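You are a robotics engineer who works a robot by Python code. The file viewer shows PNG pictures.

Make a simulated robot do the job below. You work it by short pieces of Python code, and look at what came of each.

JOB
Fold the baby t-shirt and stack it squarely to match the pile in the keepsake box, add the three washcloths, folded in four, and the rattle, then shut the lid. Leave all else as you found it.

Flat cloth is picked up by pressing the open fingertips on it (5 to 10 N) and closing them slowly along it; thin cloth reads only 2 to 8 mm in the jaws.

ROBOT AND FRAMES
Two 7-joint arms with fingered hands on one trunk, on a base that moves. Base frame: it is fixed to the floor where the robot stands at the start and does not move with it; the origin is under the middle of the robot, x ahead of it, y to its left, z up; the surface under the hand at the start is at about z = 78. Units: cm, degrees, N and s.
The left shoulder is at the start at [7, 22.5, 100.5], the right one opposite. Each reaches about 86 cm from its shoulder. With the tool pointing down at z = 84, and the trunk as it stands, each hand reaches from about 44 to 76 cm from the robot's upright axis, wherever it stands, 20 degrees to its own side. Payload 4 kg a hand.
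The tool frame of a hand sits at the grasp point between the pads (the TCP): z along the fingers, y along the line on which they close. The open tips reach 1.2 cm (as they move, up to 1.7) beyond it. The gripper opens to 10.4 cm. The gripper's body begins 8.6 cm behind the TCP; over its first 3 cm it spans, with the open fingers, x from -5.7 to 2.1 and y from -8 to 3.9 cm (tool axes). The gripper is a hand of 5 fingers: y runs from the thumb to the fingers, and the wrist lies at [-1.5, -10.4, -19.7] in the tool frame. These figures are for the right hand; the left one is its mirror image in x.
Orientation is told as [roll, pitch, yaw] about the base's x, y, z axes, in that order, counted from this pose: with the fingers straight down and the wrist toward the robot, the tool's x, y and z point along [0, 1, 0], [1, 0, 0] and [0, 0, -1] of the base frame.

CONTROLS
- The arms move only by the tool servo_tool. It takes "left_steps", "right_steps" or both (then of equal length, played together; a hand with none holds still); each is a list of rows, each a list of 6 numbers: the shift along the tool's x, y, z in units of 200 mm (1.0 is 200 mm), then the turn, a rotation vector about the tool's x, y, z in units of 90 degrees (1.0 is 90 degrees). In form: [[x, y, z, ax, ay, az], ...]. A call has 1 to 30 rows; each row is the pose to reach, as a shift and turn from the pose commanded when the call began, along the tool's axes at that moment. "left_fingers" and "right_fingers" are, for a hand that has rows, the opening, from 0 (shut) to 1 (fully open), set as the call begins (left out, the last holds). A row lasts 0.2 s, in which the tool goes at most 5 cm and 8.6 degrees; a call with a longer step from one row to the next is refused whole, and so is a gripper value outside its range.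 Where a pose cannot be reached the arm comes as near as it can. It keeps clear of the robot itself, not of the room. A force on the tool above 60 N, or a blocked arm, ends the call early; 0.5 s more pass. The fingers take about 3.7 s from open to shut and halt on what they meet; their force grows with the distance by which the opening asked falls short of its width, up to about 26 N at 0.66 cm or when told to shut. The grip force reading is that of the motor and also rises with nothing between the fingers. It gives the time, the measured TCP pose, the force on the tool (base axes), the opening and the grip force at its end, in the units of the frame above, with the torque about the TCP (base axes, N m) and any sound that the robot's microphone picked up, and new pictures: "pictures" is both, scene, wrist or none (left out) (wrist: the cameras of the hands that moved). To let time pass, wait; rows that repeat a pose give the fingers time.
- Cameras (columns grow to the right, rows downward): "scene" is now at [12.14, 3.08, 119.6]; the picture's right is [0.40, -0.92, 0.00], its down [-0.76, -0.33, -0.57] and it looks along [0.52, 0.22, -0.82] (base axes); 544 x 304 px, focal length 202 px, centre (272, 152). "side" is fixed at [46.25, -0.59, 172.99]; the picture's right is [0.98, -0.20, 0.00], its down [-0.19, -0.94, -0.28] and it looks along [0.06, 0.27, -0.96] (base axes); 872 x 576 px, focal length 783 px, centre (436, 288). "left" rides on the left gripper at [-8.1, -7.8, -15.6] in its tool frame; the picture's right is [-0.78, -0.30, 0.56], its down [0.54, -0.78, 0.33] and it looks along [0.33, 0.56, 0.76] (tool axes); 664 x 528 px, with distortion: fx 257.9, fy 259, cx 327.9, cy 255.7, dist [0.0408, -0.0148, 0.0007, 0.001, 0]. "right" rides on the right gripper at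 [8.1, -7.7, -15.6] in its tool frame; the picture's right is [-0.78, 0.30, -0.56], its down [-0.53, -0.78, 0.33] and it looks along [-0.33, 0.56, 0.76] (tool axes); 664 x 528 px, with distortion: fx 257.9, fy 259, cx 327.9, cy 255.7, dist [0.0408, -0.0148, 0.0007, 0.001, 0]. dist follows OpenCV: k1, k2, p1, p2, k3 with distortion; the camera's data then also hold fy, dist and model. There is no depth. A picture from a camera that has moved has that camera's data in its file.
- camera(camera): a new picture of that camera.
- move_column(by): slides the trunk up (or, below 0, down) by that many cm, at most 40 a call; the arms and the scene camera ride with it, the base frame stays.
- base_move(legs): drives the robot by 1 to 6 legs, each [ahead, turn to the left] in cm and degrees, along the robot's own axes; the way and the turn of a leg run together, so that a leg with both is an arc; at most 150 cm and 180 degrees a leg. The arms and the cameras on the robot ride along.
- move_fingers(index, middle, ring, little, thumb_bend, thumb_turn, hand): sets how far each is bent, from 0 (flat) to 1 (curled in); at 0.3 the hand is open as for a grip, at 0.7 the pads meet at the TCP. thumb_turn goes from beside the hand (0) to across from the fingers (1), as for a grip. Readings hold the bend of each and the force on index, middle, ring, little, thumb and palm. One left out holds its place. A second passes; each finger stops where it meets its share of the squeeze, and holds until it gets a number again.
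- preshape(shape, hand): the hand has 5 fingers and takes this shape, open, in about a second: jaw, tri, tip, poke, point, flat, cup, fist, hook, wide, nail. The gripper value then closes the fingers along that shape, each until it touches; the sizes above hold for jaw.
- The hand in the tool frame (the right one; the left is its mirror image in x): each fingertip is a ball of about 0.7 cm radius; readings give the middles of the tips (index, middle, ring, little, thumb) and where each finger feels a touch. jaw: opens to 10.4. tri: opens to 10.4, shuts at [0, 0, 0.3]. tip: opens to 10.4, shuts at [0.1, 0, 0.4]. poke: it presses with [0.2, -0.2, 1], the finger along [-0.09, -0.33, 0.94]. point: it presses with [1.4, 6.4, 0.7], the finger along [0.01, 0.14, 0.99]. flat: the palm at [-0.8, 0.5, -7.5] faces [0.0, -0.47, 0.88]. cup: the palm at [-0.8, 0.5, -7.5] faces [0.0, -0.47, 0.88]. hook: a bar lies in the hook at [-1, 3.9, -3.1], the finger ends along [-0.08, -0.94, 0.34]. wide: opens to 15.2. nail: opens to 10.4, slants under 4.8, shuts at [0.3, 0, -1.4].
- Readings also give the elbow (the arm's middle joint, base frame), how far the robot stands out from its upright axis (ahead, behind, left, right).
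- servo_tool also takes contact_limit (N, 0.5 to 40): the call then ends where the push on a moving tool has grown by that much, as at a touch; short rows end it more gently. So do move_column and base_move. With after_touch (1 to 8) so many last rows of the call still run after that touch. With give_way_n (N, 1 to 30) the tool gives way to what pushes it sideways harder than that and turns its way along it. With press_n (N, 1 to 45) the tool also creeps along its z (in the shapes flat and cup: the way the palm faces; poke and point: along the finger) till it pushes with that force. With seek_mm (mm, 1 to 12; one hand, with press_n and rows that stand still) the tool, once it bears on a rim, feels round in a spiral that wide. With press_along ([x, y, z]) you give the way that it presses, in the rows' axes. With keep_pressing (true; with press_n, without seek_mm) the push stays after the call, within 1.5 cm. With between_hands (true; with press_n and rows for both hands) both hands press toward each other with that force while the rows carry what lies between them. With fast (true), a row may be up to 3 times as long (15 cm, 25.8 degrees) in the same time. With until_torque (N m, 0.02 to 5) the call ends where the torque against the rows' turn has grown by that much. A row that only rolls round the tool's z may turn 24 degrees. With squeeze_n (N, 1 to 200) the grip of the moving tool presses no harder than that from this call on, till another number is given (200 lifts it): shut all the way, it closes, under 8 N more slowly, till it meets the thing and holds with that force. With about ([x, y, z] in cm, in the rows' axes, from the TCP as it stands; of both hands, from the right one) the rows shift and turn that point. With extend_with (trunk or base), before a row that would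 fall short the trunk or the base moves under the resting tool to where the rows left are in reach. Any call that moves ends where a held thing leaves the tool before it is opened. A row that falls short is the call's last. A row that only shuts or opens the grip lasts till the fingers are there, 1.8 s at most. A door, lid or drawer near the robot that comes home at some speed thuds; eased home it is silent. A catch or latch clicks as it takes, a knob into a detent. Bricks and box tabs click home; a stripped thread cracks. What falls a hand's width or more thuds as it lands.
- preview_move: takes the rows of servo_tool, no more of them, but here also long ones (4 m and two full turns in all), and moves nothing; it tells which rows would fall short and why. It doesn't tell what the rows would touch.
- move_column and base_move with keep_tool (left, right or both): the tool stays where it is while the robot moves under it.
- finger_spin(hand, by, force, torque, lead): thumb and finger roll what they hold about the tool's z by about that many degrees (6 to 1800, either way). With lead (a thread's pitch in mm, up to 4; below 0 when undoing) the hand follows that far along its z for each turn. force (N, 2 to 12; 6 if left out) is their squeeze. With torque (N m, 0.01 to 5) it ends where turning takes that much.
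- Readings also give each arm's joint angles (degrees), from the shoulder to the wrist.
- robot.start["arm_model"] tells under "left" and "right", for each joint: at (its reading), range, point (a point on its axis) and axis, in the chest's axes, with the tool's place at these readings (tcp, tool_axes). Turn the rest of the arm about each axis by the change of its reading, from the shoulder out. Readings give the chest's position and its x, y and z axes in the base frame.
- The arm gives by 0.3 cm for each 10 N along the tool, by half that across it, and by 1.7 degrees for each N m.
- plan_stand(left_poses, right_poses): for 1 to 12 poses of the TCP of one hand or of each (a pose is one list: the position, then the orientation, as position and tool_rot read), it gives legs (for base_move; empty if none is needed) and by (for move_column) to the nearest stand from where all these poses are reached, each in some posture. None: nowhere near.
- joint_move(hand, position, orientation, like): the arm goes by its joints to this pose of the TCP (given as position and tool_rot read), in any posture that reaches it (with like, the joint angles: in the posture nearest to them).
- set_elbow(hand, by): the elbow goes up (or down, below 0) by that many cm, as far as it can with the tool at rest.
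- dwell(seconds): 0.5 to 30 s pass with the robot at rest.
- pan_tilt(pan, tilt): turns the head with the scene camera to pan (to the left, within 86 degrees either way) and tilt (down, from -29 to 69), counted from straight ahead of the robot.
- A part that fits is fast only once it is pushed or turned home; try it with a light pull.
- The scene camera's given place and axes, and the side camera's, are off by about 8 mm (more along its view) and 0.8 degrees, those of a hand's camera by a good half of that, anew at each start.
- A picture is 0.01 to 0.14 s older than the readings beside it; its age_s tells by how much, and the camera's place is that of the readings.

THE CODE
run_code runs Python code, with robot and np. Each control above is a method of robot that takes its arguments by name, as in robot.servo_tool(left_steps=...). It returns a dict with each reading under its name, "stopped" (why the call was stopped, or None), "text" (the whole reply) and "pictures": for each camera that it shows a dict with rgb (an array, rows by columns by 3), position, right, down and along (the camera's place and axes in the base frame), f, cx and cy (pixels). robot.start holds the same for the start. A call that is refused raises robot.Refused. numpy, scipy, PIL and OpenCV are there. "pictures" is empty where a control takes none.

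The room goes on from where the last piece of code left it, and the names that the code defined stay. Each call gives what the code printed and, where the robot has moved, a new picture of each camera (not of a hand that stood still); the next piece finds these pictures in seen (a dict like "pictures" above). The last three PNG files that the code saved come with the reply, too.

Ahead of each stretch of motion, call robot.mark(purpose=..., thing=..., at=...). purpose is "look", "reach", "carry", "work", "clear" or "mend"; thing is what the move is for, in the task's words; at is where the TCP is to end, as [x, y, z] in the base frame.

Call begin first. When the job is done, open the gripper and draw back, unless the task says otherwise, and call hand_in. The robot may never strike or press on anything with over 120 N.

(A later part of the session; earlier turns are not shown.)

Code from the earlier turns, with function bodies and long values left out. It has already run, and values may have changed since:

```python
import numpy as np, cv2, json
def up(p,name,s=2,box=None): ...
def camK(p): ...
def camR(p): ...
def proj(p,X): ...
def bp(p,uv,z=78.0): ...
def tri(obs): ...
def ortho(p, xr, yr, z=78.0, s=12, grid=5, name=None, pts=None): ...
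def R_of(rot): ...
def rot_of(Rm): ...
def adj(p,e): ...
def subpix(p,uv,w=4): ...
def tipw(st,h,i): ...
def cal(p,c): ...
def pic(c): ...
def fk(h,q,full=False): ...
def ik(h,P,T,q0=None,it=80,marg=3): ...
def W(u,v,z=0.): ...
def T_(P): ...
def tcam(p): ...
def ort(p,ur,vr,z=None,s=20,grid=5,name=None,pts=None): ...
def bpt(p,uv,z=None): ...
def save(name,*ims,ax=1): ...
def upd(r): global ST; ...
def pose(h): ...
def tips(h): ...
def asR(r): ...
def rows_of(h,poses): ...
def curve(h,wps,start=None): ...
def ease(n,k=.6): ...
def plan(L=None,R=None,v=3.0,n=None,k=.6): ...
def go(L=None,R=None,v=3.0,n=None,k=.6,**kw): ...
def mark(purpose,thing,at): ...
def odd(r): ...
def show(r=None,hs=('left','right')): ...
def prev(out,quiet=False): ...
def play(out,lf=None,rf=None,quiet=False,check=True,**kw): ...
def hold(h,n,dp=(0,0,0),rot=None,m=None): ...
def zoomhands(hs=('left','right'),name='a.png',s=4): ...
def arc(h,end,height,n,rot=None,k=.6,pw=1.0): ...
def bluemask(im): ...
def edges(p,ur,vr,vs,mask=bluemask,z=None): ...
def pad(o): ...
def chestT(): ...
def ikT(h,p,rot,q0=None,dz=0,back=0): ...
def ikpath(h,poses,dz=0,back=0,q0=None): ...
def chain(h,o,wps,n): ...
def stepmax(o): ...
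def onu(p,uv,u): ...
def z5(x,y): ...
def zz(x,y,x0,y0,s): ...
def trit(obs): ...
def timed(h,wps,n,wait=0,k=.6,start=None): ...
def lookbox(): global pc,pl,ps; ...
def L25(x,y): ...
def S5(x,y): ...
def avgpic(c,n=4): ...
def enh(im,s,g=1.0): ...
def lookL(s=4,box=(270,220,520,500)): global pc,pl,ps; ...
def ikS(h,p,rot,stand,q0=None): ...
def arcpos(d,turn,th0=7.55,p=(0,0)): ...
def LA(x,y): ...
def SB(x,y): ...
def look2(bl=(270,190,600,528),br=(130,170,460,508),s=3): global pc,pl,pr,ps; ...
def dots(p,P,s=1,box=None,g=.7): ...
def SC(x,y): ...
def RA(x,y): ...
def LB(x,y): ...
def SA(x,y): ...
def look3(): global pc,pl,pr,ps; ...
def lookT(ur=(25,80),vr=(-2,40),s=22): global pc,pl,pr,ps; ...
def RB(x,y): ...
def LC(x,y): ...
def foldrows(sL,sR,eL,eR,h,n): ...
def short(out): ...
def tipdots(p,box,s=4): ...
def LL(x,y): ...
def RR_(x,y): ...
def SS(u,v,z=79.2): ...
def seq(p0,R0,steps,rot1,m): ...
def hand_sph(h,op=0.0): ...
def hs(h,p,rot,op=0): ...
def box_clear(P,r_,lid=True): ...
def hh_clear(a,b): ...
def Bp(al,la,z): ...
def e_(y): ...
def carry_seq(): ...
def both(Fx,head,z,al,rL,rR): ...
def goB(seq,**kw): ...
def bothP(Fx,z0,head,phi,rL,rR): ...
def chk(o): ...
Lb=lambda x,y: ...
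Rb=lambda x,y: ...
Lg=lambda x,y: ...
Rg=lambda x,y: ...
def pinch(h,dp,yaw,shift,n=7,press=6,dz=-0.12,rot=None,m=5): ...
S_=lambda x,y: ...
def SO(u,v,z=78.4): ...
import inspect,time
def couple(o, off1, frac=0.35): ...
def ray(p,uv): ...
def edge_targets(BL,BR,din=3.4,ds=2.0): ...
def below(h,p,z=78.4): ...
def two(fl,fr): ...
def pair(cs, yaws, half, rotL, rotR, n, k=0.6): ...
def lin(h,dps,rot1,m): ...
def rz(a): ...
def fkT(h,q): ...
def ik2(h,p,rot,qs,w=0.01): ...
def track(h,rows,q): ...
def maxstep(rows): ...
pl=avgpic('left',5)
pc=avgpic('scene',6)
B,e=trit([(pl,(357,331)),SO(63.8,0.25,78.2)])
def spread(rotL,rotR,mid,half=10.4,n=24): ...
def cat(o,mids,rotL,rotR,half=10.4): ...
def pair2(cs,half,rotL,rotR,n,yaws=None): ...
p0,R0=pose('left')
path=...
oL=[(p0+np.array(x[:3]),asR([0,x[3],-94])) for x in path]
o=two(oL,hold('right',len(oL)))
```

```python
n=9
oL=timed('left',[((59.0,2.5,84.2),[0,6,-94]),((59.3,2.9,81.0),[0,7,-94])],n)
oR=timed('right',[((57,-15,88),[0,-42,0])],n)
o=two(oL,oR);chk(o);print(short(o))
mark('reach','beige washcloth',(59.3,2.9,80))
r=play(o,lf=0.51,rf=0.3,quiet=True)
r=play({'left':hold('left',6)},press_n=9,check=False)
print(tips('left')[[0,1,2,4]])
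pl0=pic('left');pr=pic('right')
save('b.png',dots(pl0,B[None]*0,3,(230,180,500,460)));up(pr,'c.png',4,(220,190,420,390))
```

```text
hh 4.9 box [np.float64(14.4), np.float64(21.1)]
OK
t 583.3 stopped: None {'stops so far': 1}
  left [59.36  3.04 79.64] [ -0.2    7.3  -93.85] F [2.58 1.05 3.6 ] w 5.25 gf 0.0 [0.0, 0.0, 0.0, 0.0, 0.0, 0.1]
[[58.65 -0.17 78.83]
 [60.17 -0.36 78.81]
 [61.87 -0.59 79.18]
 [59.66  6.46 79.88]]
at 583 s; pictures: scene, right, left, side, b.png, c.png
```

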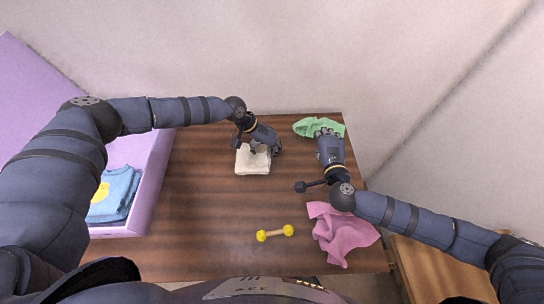

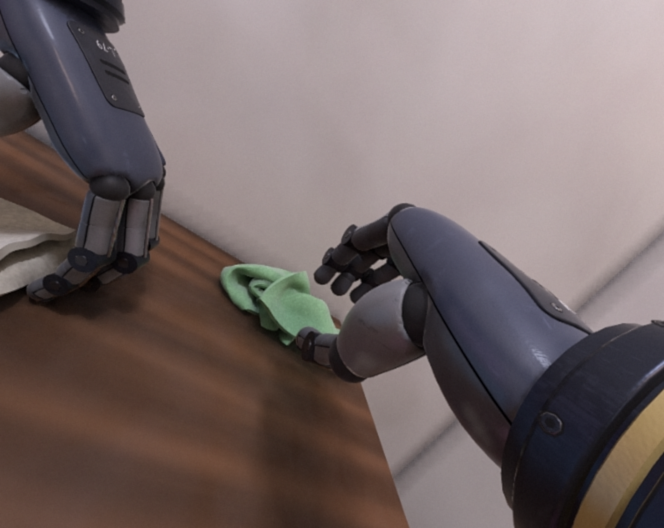

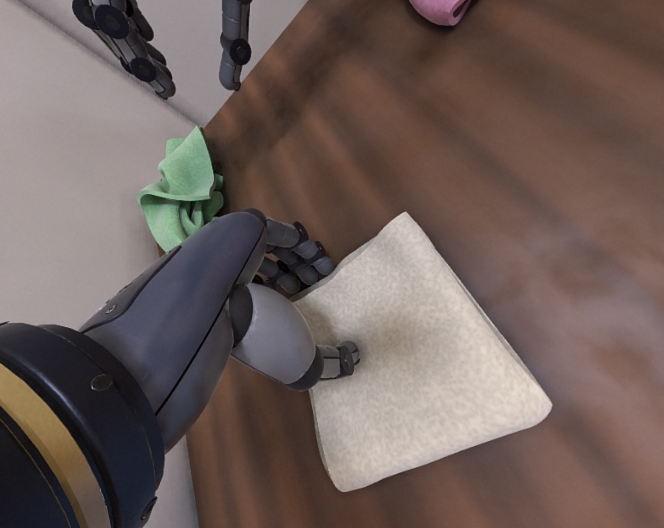

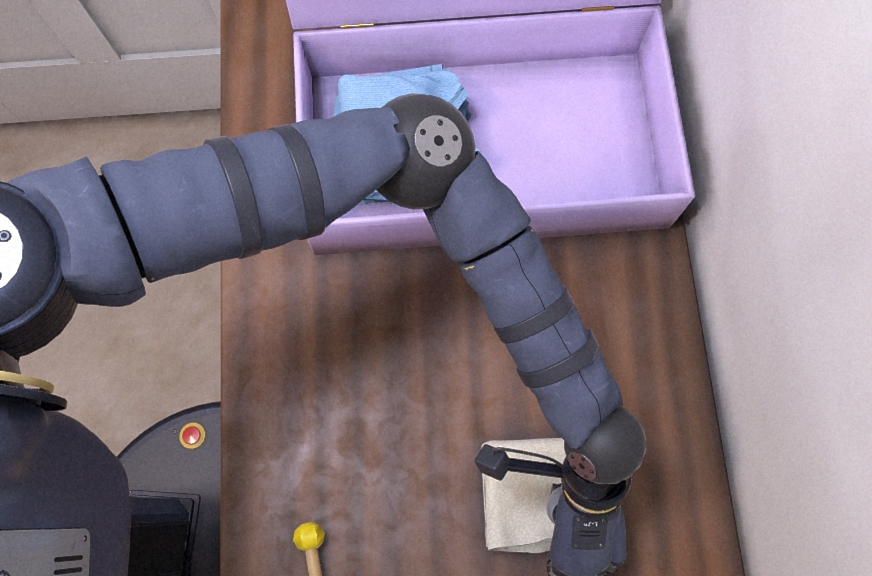

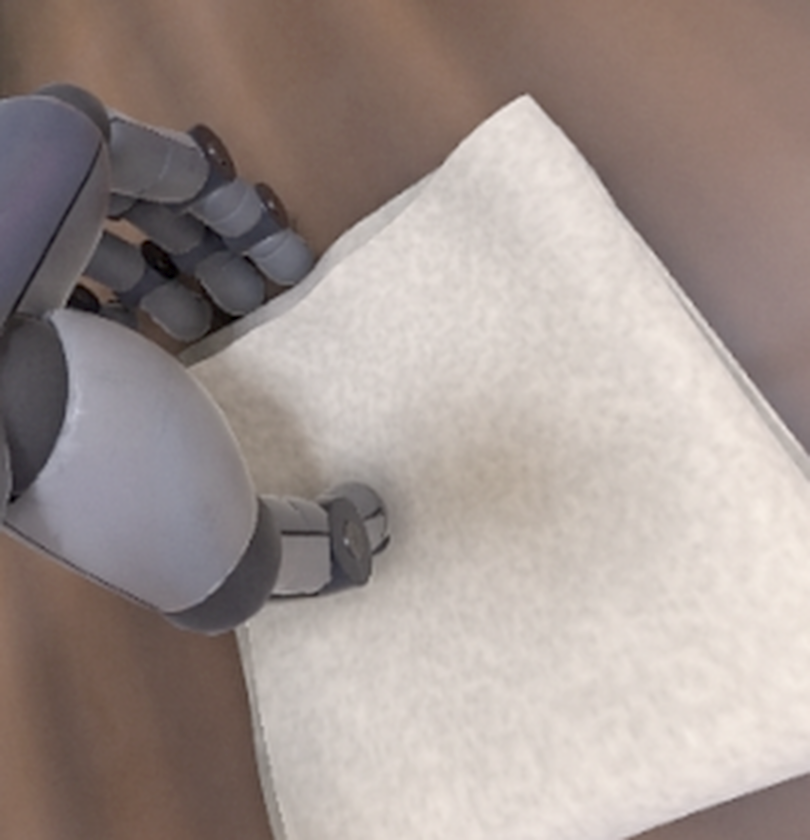

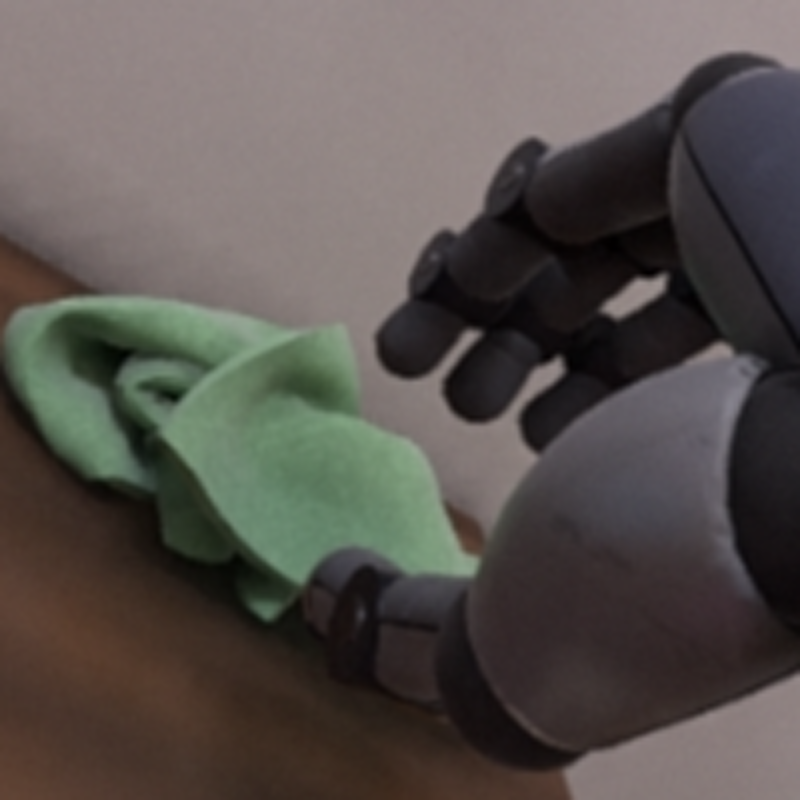

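```python
mark('work','beige washcloth',(59.4,4.2,79.5))
r=play({'left':hold('left',3)},press_n=9,check=False,quiet=True)
r=play({'left':hold('left',12,(0.1,1.3,-0.1),rot=[0,16,-94],m=8)},lf=0,check=False)
print(tips('left')[[0,1,2,4]])
pl=pic('left');pr=pic('right')
save('b.png',dots(pl,B[None]*0,3,(230,180,540,500)));up(pr,'c.png',5,(0,150,170,330))
```

```text
t 587.3 stopped: None {'stops so far': 1}
  left [59.46  4.19 79.36] [  0.    15.9  -94.05] F [2.64 1.36 8.7 ] w 0.14 gf 26.2 [0.0, 0.0, 0.0, 0.1, 0.1, 0.0]
[[58.9   3.99 78.9 ]
 [60.51  4.04 78.85]
 [62.23  4.07 79.26]
 [59.61  6.44 79.55]]
at 588 s; pictures: scene, left, side, b.png, c.png
```

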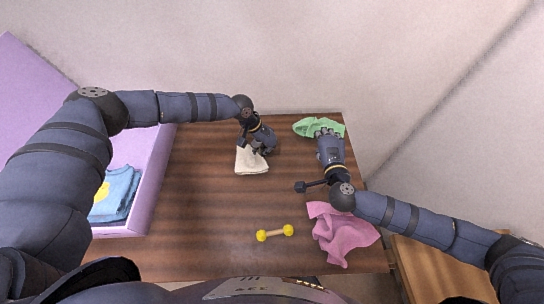

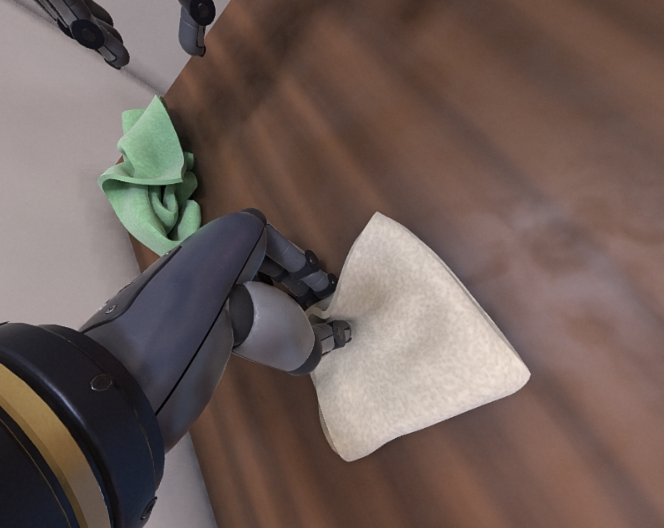

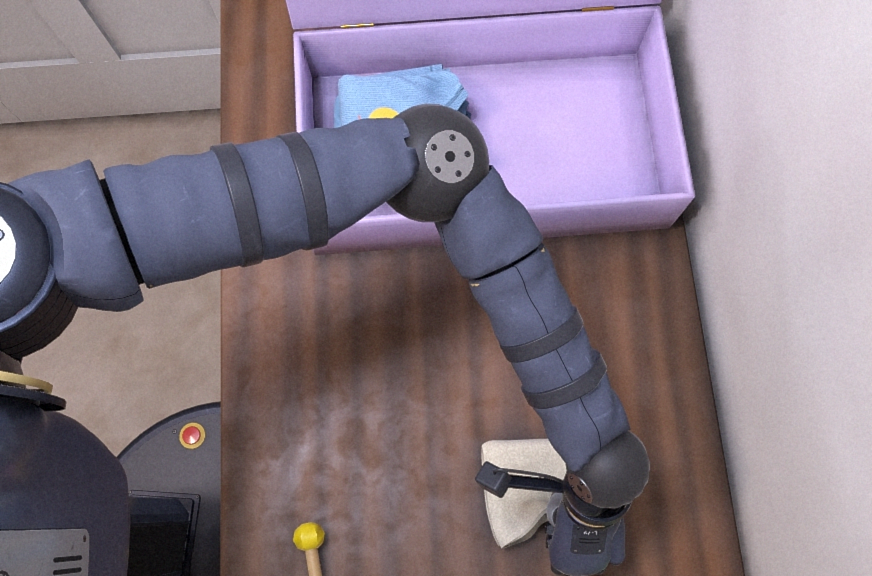

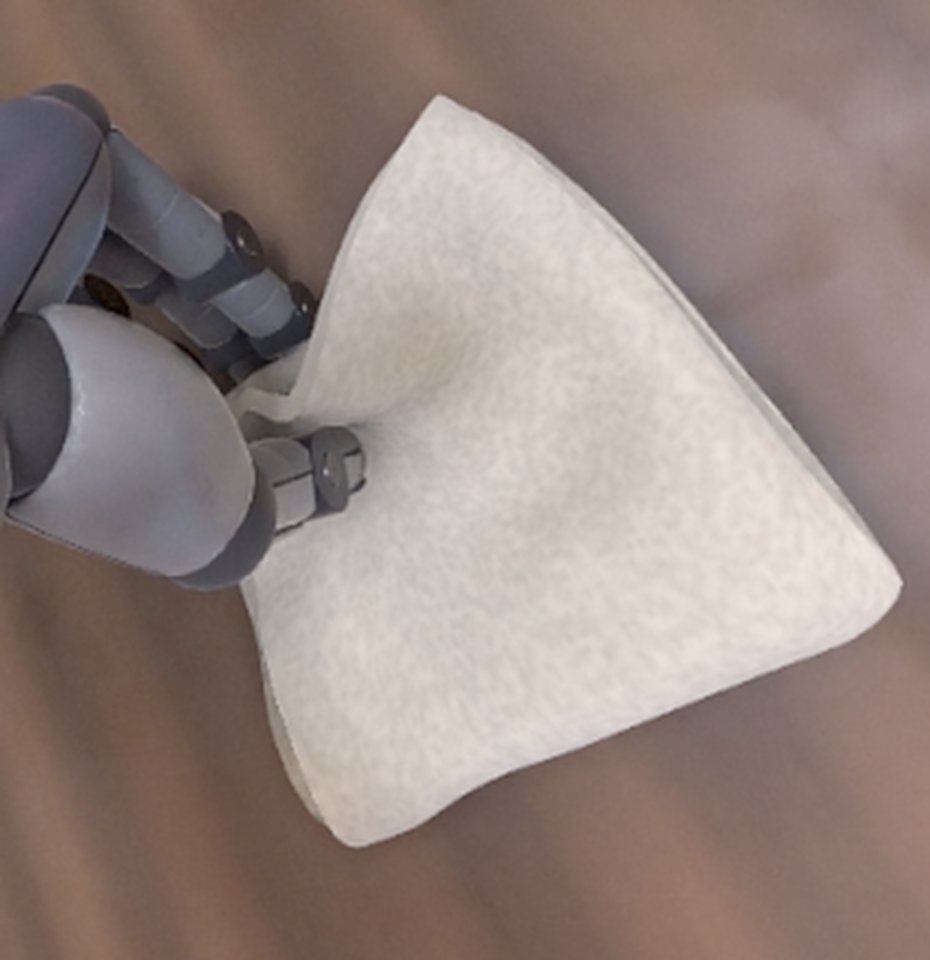

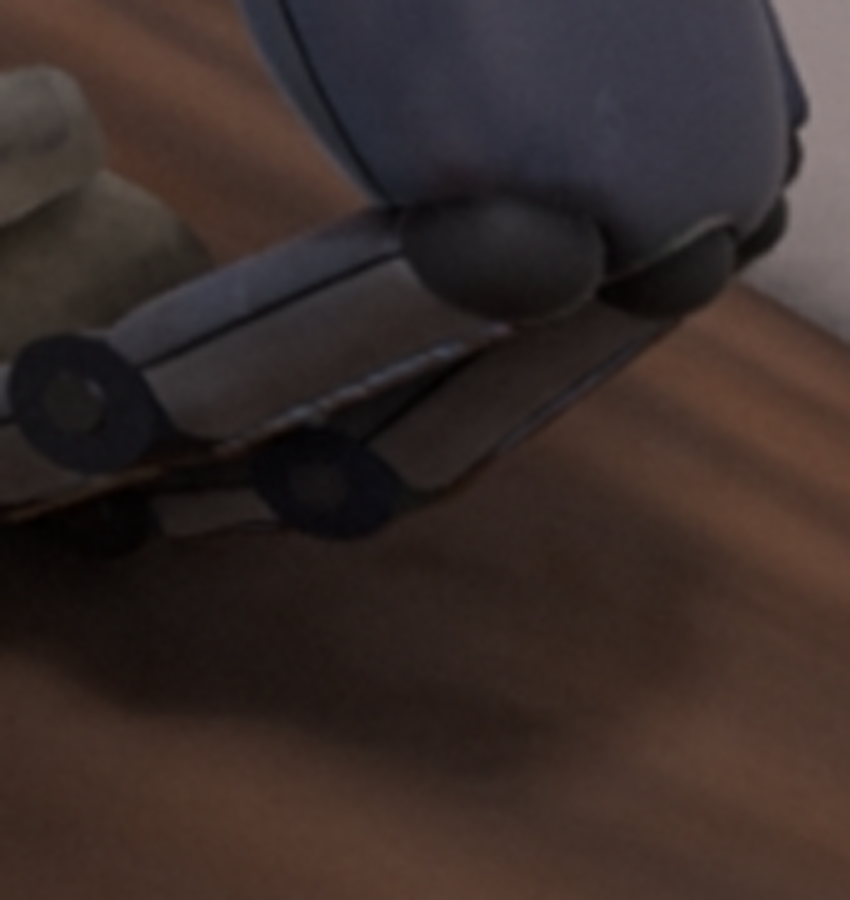

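```python
o={'left':timed('left',[((59.5,5.5,83),[0,17,-94]),((59.5,9,90),[0,20,-90])],7)}
mark('carry','beige washcloth',(59.5,9,90))
r=play(o)
print(tips('left')[[0,1,2,4]])
lookT((42,72),(-3,32),24)
up(pl,'b.png',3,(230,180,540,528));up(pc,'c.png',9,(190,100,290,190))
```

```text
t 589.5 stopped: None {'stops so far': 1}
  left [59.51  9.2  89.61] [ -0.3   19.6  -90.35] F [ 2.18  3.32 -1.6 ] w 0.0 gf 26.0 [0.0, 0.0, 0.1, 0.0, 0.1, 0.0]
[[58.95  9.09 89.18]
 [60.57  9.04 88.91]
 [62.29  9.27 89.5 ]
 [59.61 11.   90.03]]
at 590 s; pictures: scene, left, side, a.png, b.png, c.png
```

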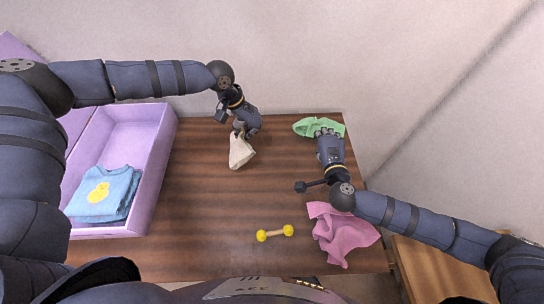

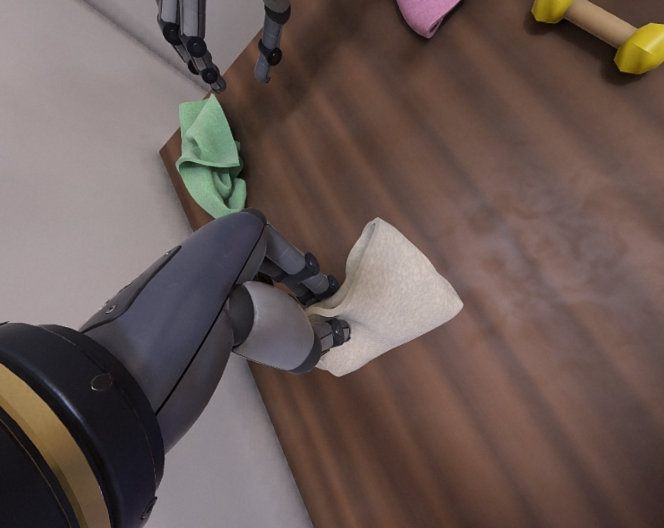

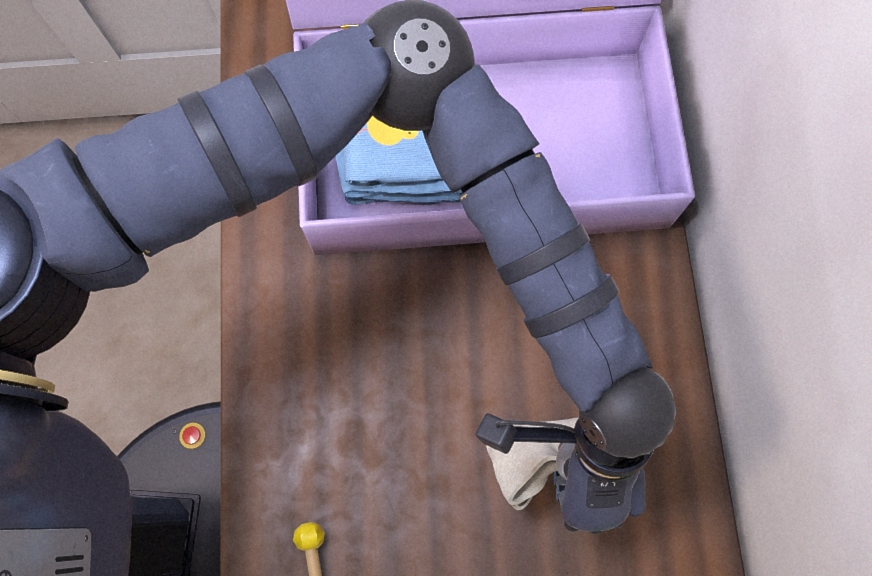

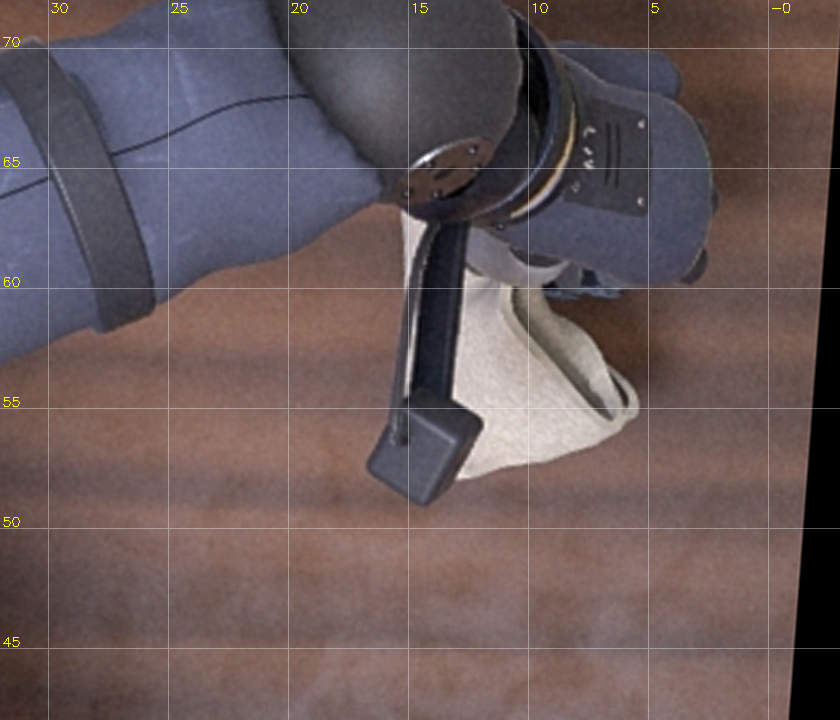

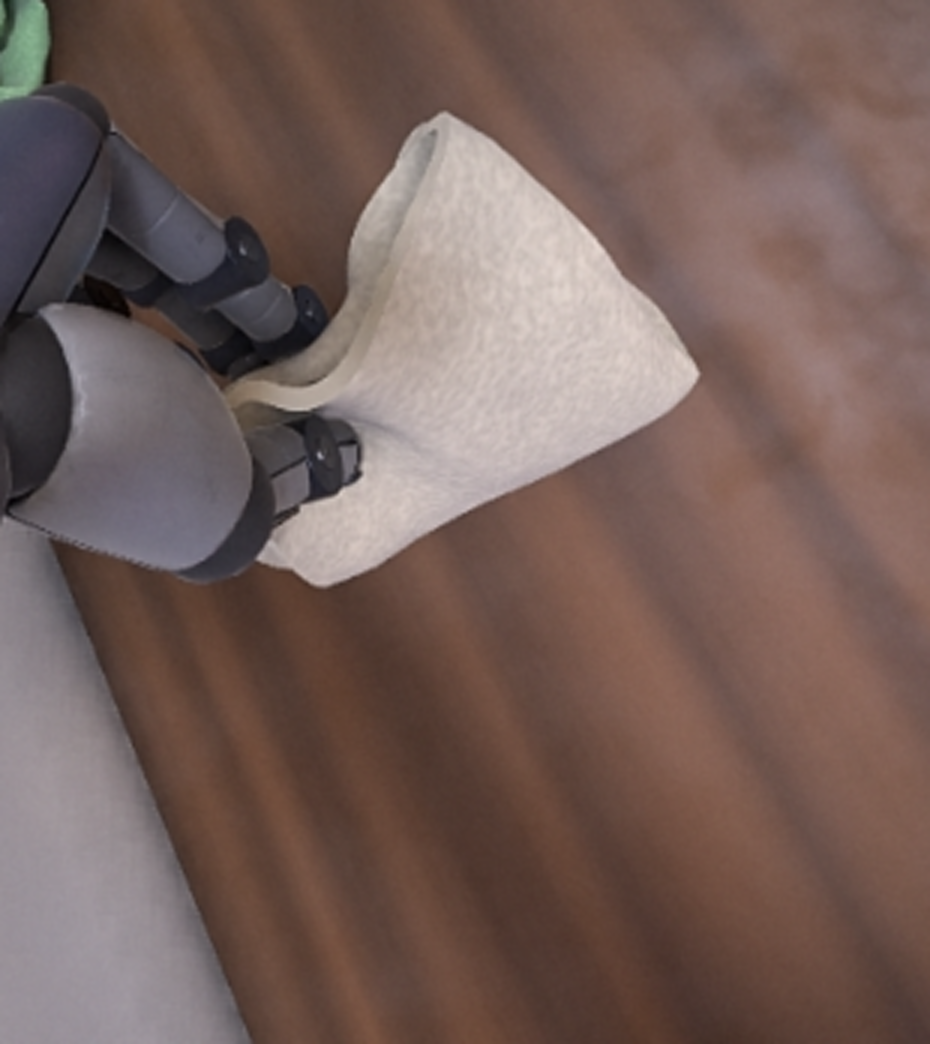

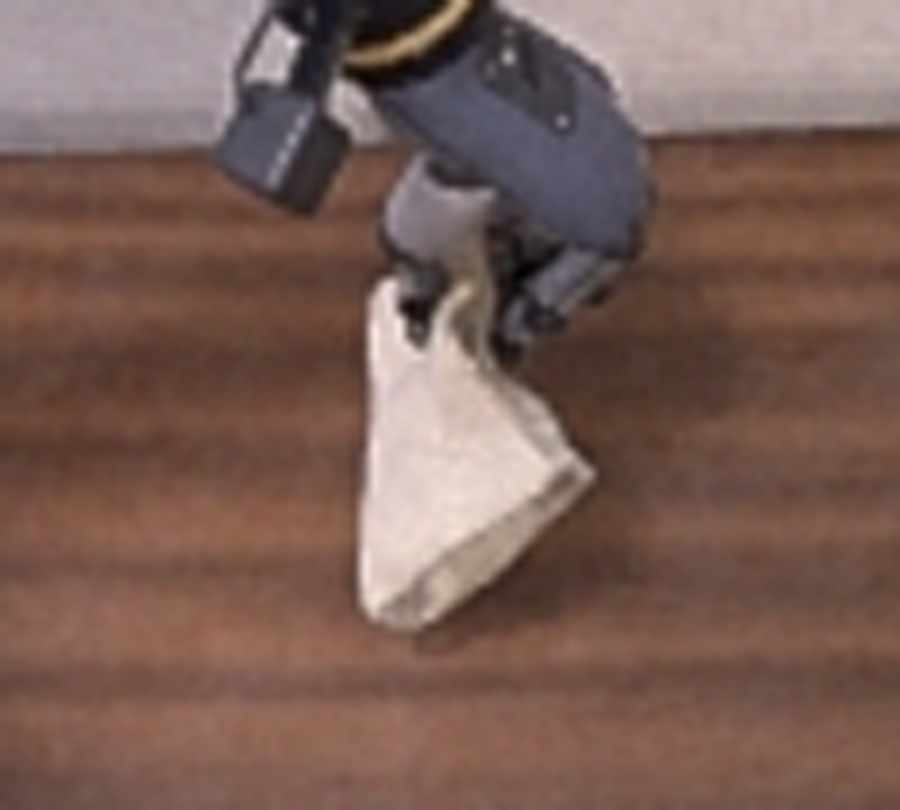

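```python
o={'left':timed('left',[((60,22,100),[0,14,-62]),((61.5,40,102.5),[0,10,-25]),((63,53,99),[0,12,-4]),((63.5,55.5,92.5),[0,14,0])],24)}
print(short(o),maxstep(o['left']),min(box_clear(*hs('left',q[0],rot_of(q[1]),0.0)) for q in o['left']))
mark('carry','beige washcloth',(63.5,55.5,92.5))
r=play(o)
print(T_(np.array(r['left_elbow'])),r['left_joint angles'])
time.sleep(1)
lookT((45,85),(35,70),22)
up(pl,'b.png',3,(230,180,540,528));up(pc,'c.png',8,(70,80,200,190))
```

```text
OK (np.float64(5.652567178664742), np.float64(3.196565611472121)) 3.9800650592340387
t 595.9 stopped: None {'stops so far': 1}
  left [63.36 55.55 92.71] [ 0.5  13.9   0.05] F [ 0.88  1.73 -1.3 ] w 0.0 gf 25.8 [0.0, 0.0, 0.1, 0.1, 0.0, 0.0]
[ 27.98  54.55 122.3 ] [93.3, 81.3, -109.2, 73.4, 94.9, -51.8, -0.7]
at 597 s; pictures: scene, left, side, a.png, b.png, c.png
```

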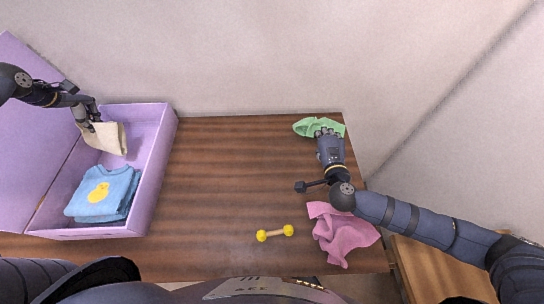

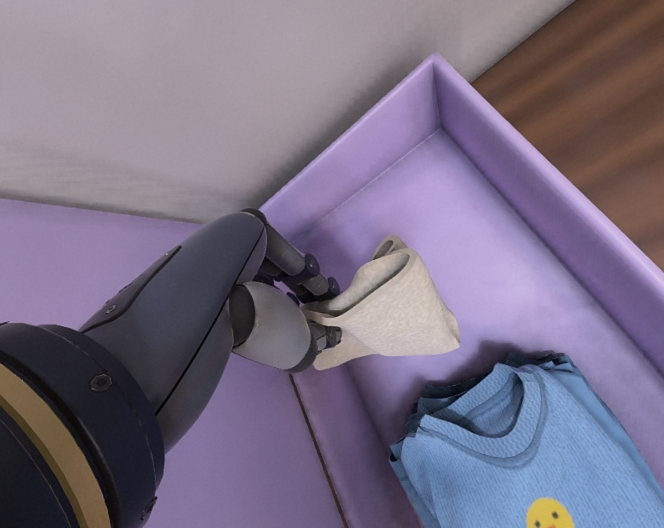

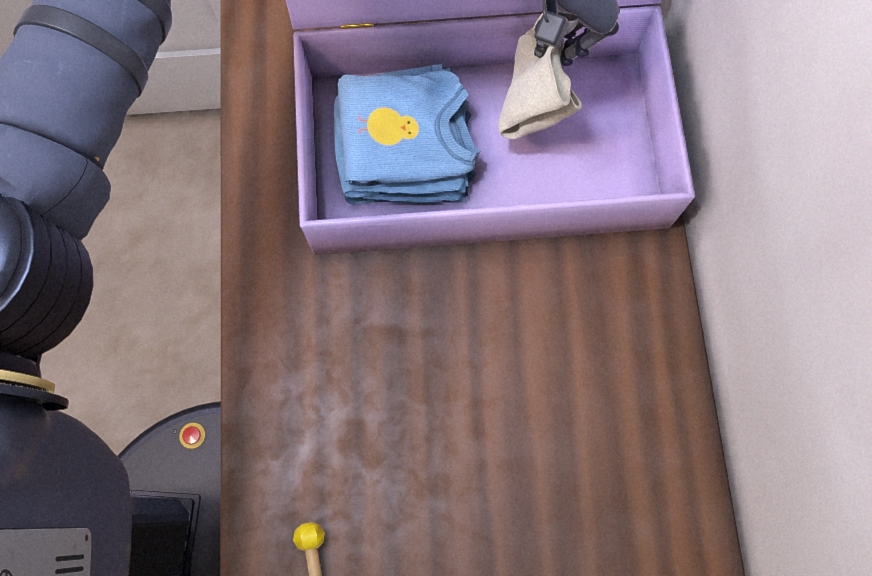

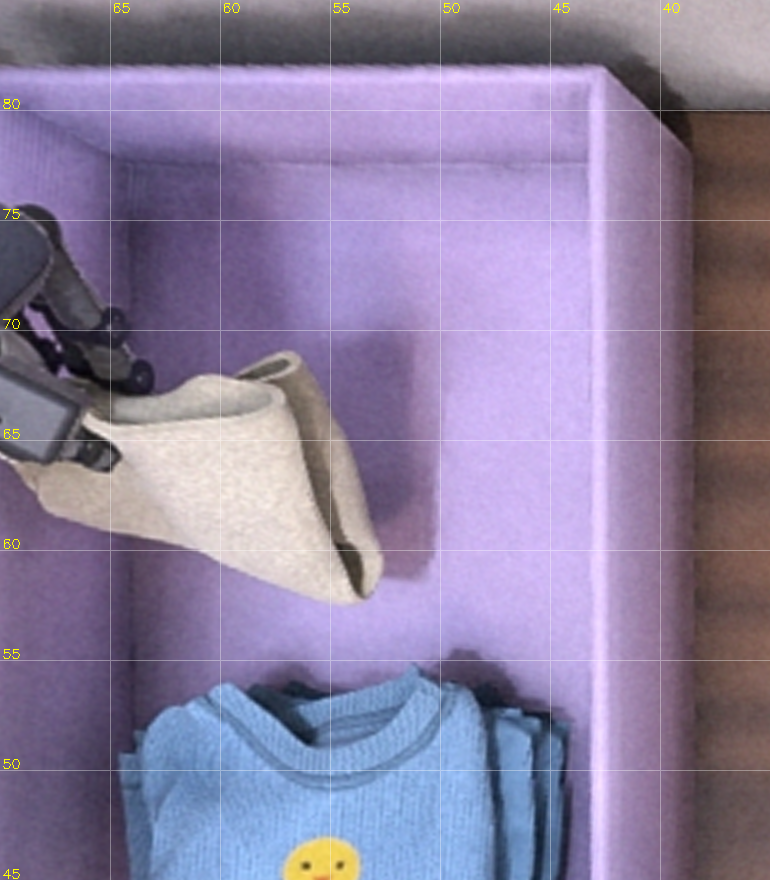

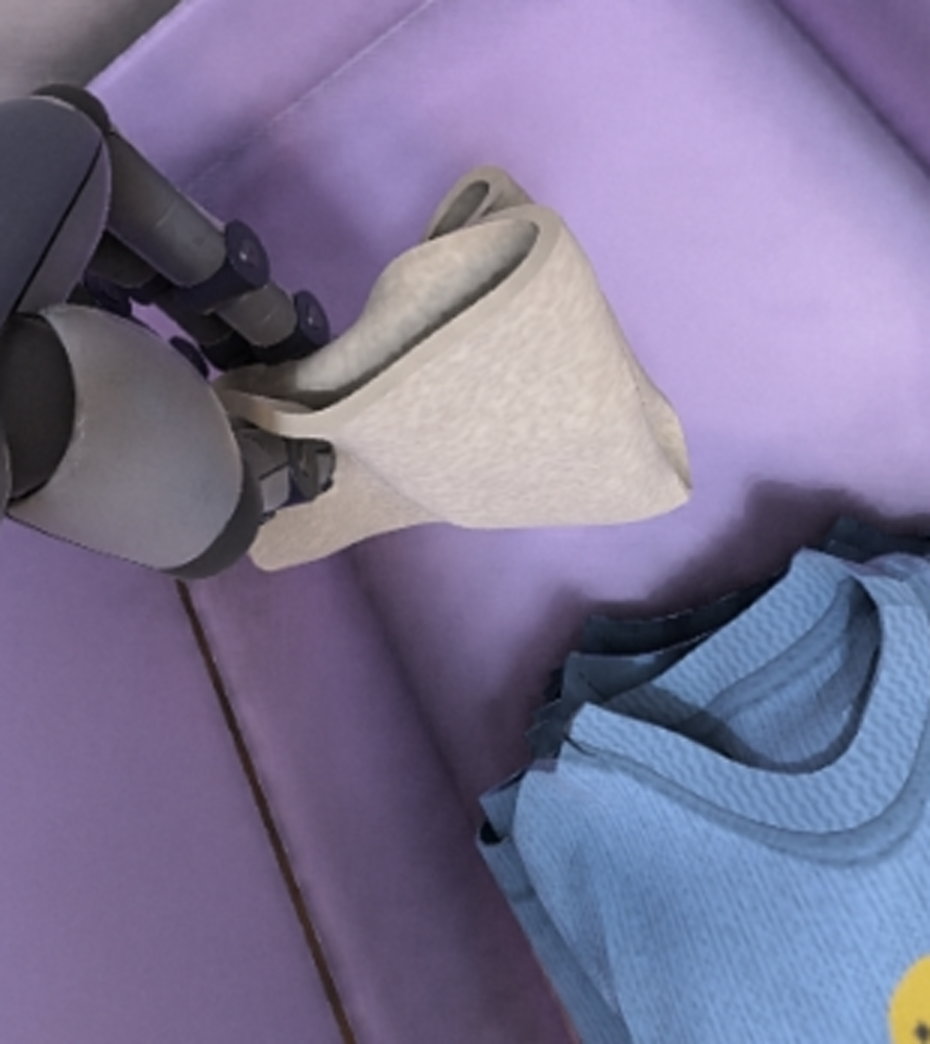

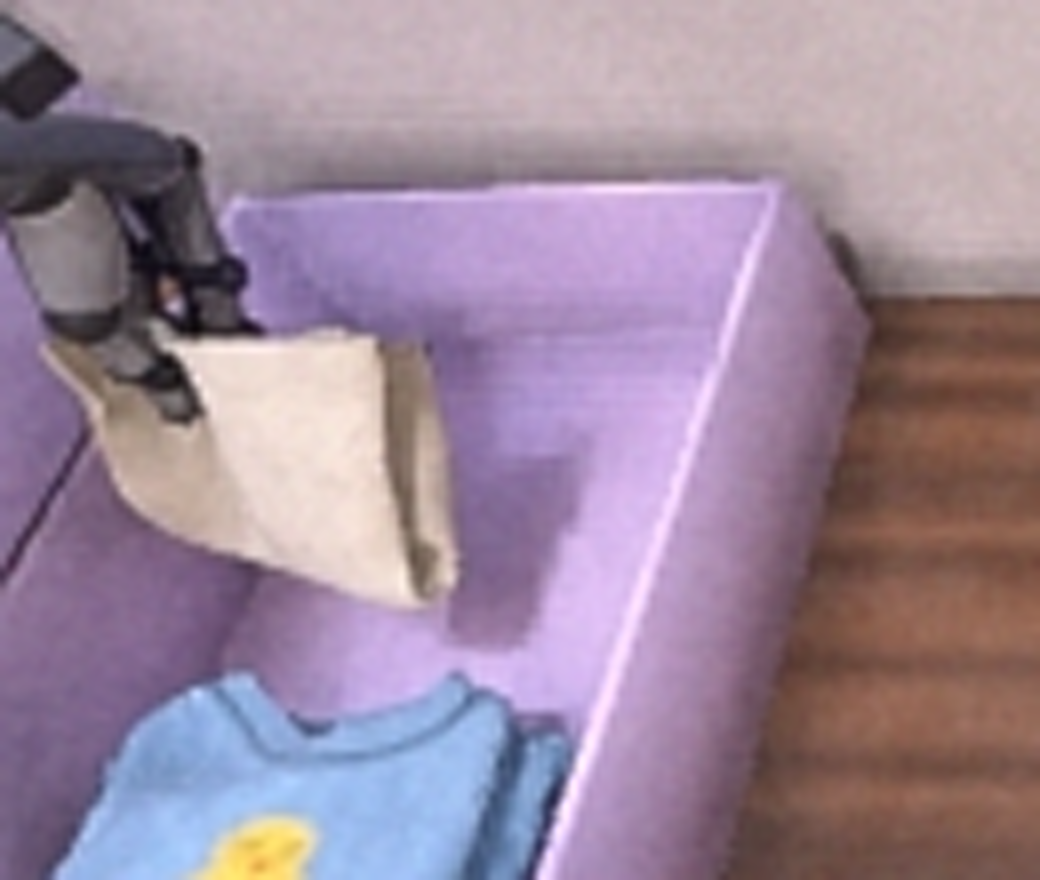

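```python
print('closed',trit([(pl,(459,346)),(pc,(122.5,155.4)),SO(57.6,53.6,78.2)]))
print('foldend',trit([(pl,(317,370)),SO(61.7,67.8,78.2)]),trit([(pl,(317,370)),(pc,(86,143))]))
print('tube top',trit([(pl,(412,250)),(pc,(117,122.3)),SO(67,57.3,78.2)]))
print('tube low',trit([(pl,(395,237)),(pc,(123,123)),SO(68.8,56.8,78.2)]))
```

```text
closed (array([56.79, 50.15, 85.09]), [[1.2, -2.7], [-0.7, 0.5], [0.4, -0.4]])
foldend (array([59.81, 60.51, 89.65]), [[2.2, -0.9], [0.1, -1.7]]) (array([59.99, 61.07, 88.6 ]), [[2.6, -3.4], [-1.5, 0.1]])
tube top (array([63.4 , 48.53, 94.11]), [[-0.5, -3.0], [-0.6, 0.3], [-0.2, 0.6]])
tube low (array([65.54, 49.32, 91.38]), [[-1.8, -2.4], [-1.2, 0.2], [-0.2, 2.8]])
at 597 s; pictures: none, as the robot has not moved
```

```python
o={'left':timed('left',[((64.6,55.6,87),[0,15,0]),((65.7,55.7,83.3),[0,16,0]),((66.3,55.7,81.0),[0,16,0])],10)}
print(short(o),[round(box_clear(*hs('left',q[0],rot_of(q[1]),0.0)),1) for q in o['left']])
mark('carry','beige washcloth',(66.3,55.7,81))
r=play(o)
print(tips('left')[[0,1,2,4]])
lookT((45,85),(35,70),22)
up(pl,'b.png',3,(230,150,570,528))
```

```text
OK [np.float64(3.9), np.float64(3.8), np.float64(3.5), np.float64(3.2), np.float64(2.9), np.float64(2.5), np.float64(2.3), np.float64(2.0), np.float64(1.9), np.float64(1.9)]
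t 599.0 stopped: None {'stops so far': 1}
  left [66.45 55.7  81.34] [ 0.1  15.8   0.25] F [0.81 3.03 7.7 ] w 0.0 gf 25.8 [0.0, 0.0, 0.1, 0.0, 0.1, 0.0]
[[66.46 55.11 80.98]
 [66.65 56.8  80.61]
 [66.64 58.53 81.25]
 [64.73 56.49 81.53]]
at 599 s; pictures: scene, left, side, a.png, b.png
```

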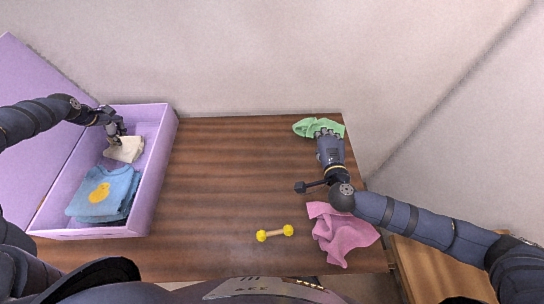

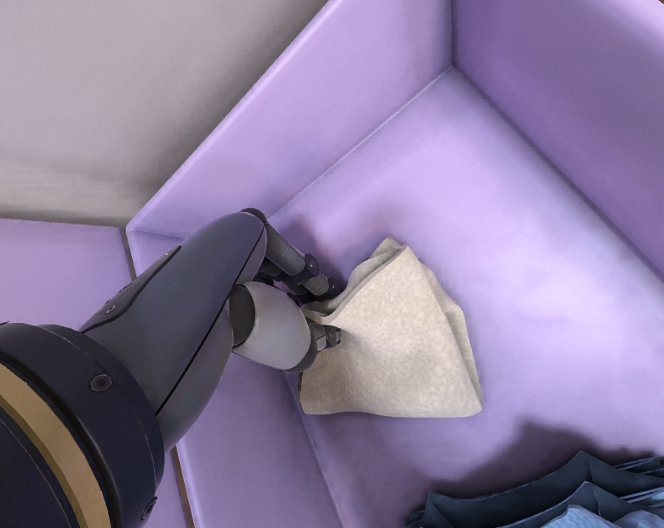

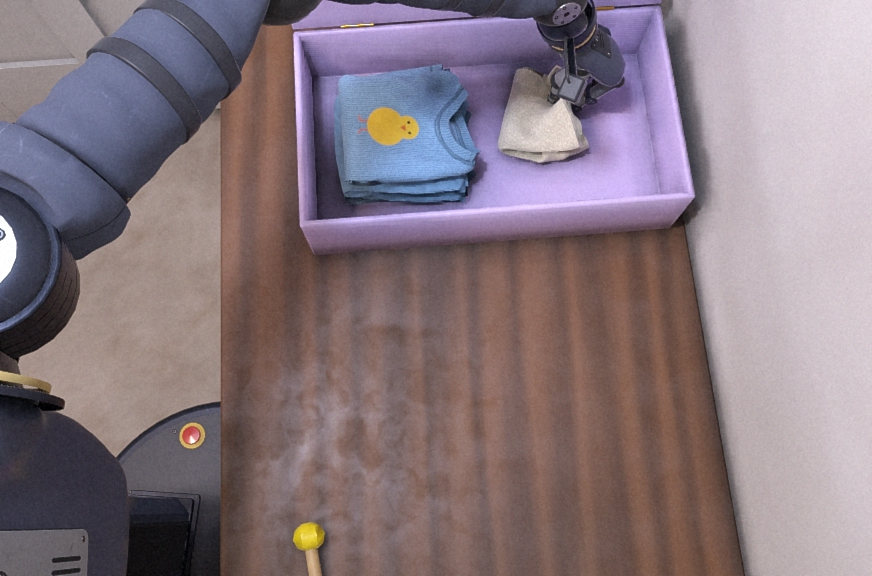

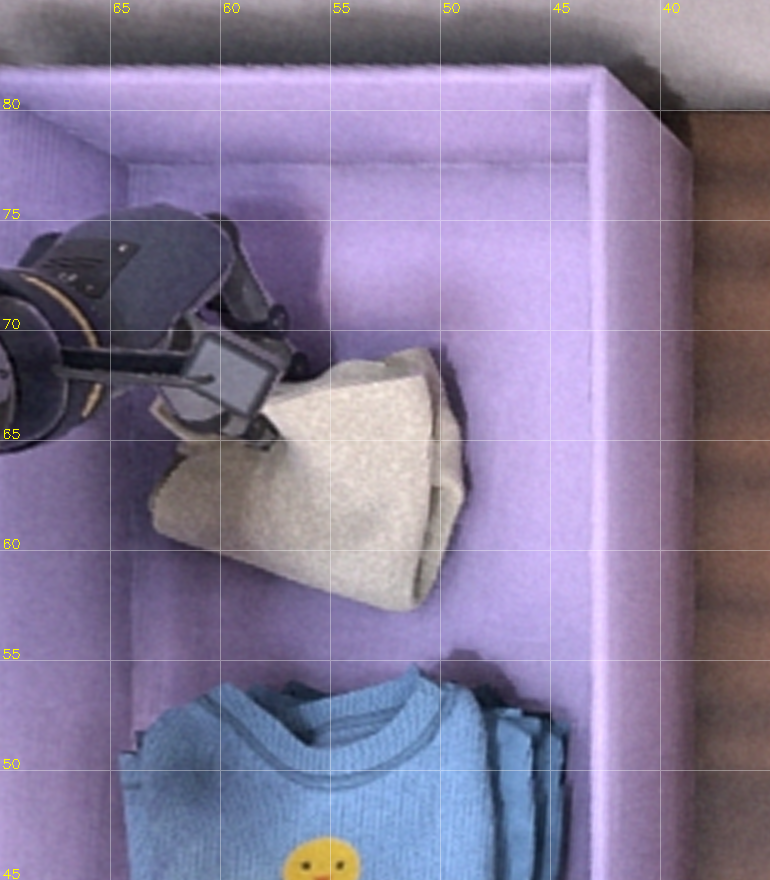

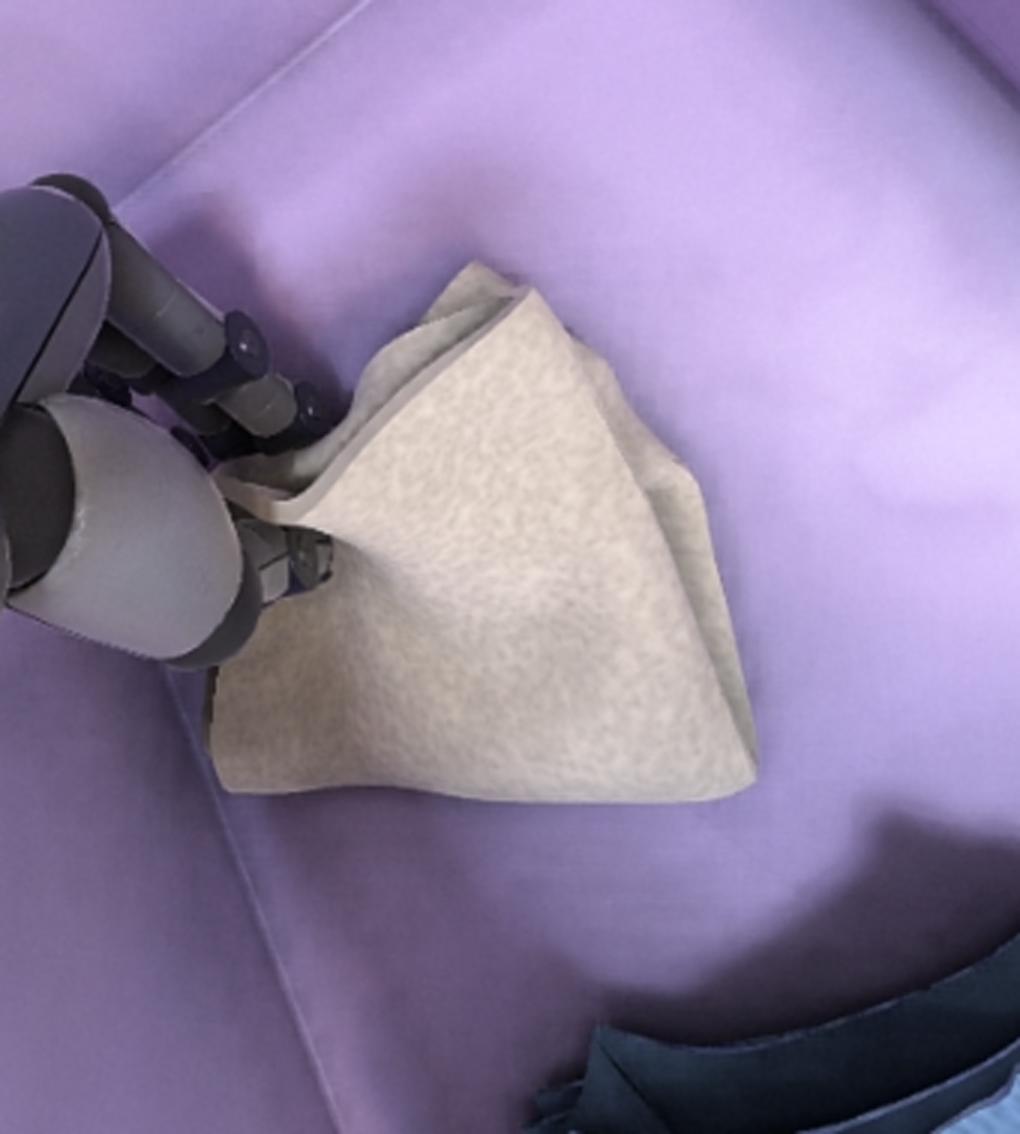

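```python
p0,R0=pose('left')
path=[(0.15,0,-0.05,15),(0.4,0,-0.1,14),(0.7,0,-0.15,12.5),(1.0,0,-0.2,11),(1.3,0,-0.25,9.5),(1.6,0,-0.3,8),(1.9,0,-0.3,7),(2.15,0,-0.3,6),(2.3,0,-0.1,4),(2.6,0,0.7,1),(2.7,0,2.3,-2),(2.4,-0.3,4.6,-4),(1.5,-1,7.5,-6),(0,-2,10.5,-8)]
oL=[(p0+np.array(x[:3]),asR([0,x[3],0])) for x in path]
print([round(float(box_clear(*hs('left',q[0],rot_of(q[1]),0.42))),1) for q in oL],short({'left':oL}))
```

```text
[1.9, 1.9, 1.9, 1.9, 1.9, 1.9, 1.9, 1.9, 1.9, 2.1, 2.4, 3.1, 4.4, 5.9] OK
at 599 s; pictures: scene, side
```

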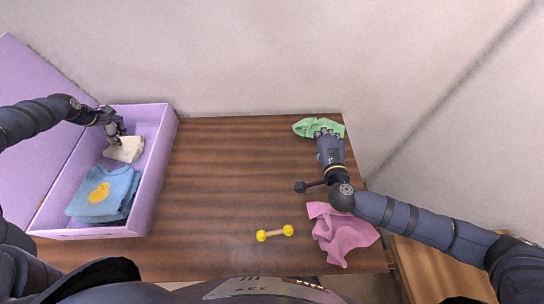

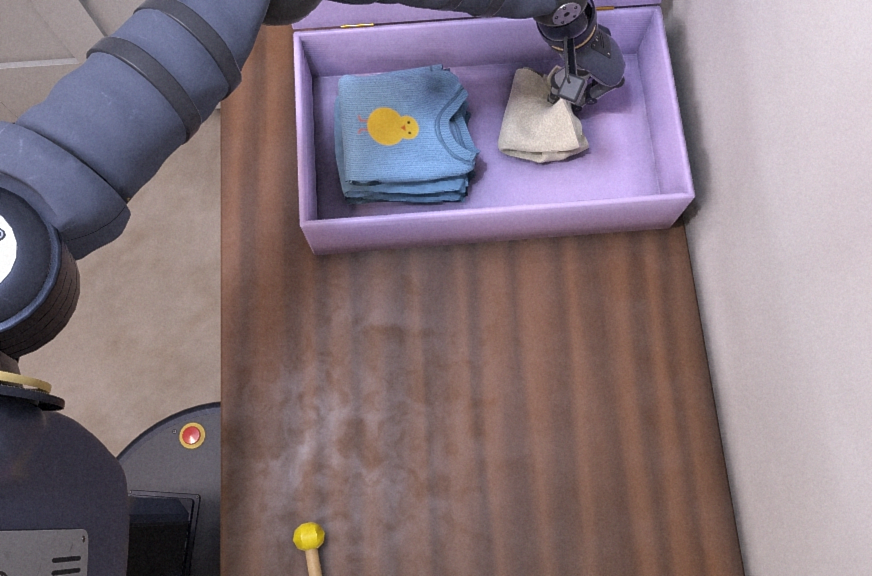

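```python
path=[(0.1,0,0,15),(0.3,0,0,14),(0.55,0,0,13),(0.85,0,0,12),(1.15,0,0,10.5),(1.45,0,0,9),(1.75,0,0,8),(2.05,0,0,7),(2.3,0,0.2,5),(2.7,0,1.0,1),(2.8,0,2.5,-2),(2.4,-0.3,4.8,-4),(1.5,-1,7.7,-6),(0,-2,10.7,-8)]
oL=[(p0+np.array(x[:3]),asR([0,x[3],0])) for x in path]
mark('clear','beige washcloth',tuple(oL[-1][0]))
r=play({'left':oL},lf=0.45)
lookT((45,85),(35,70),22)
up(pl,'b.png',3,(230,180,570,528));up(pc,'c.png',8,(70,80,200,190))
```

```text
t 602.5 stopped: None {'stops so far': 1}
  left [66.49 53.77 91.73] [-0.3  -8.   -0.15] F [ 1.47  2.62 -0.9 ] w 4.52 gf 0.1 [0.0, 0.1, 0.1, 0.0, 0.0, 0.0]
at 603 s; pictures: scene, left, side, a.png, b.png, c.png
```

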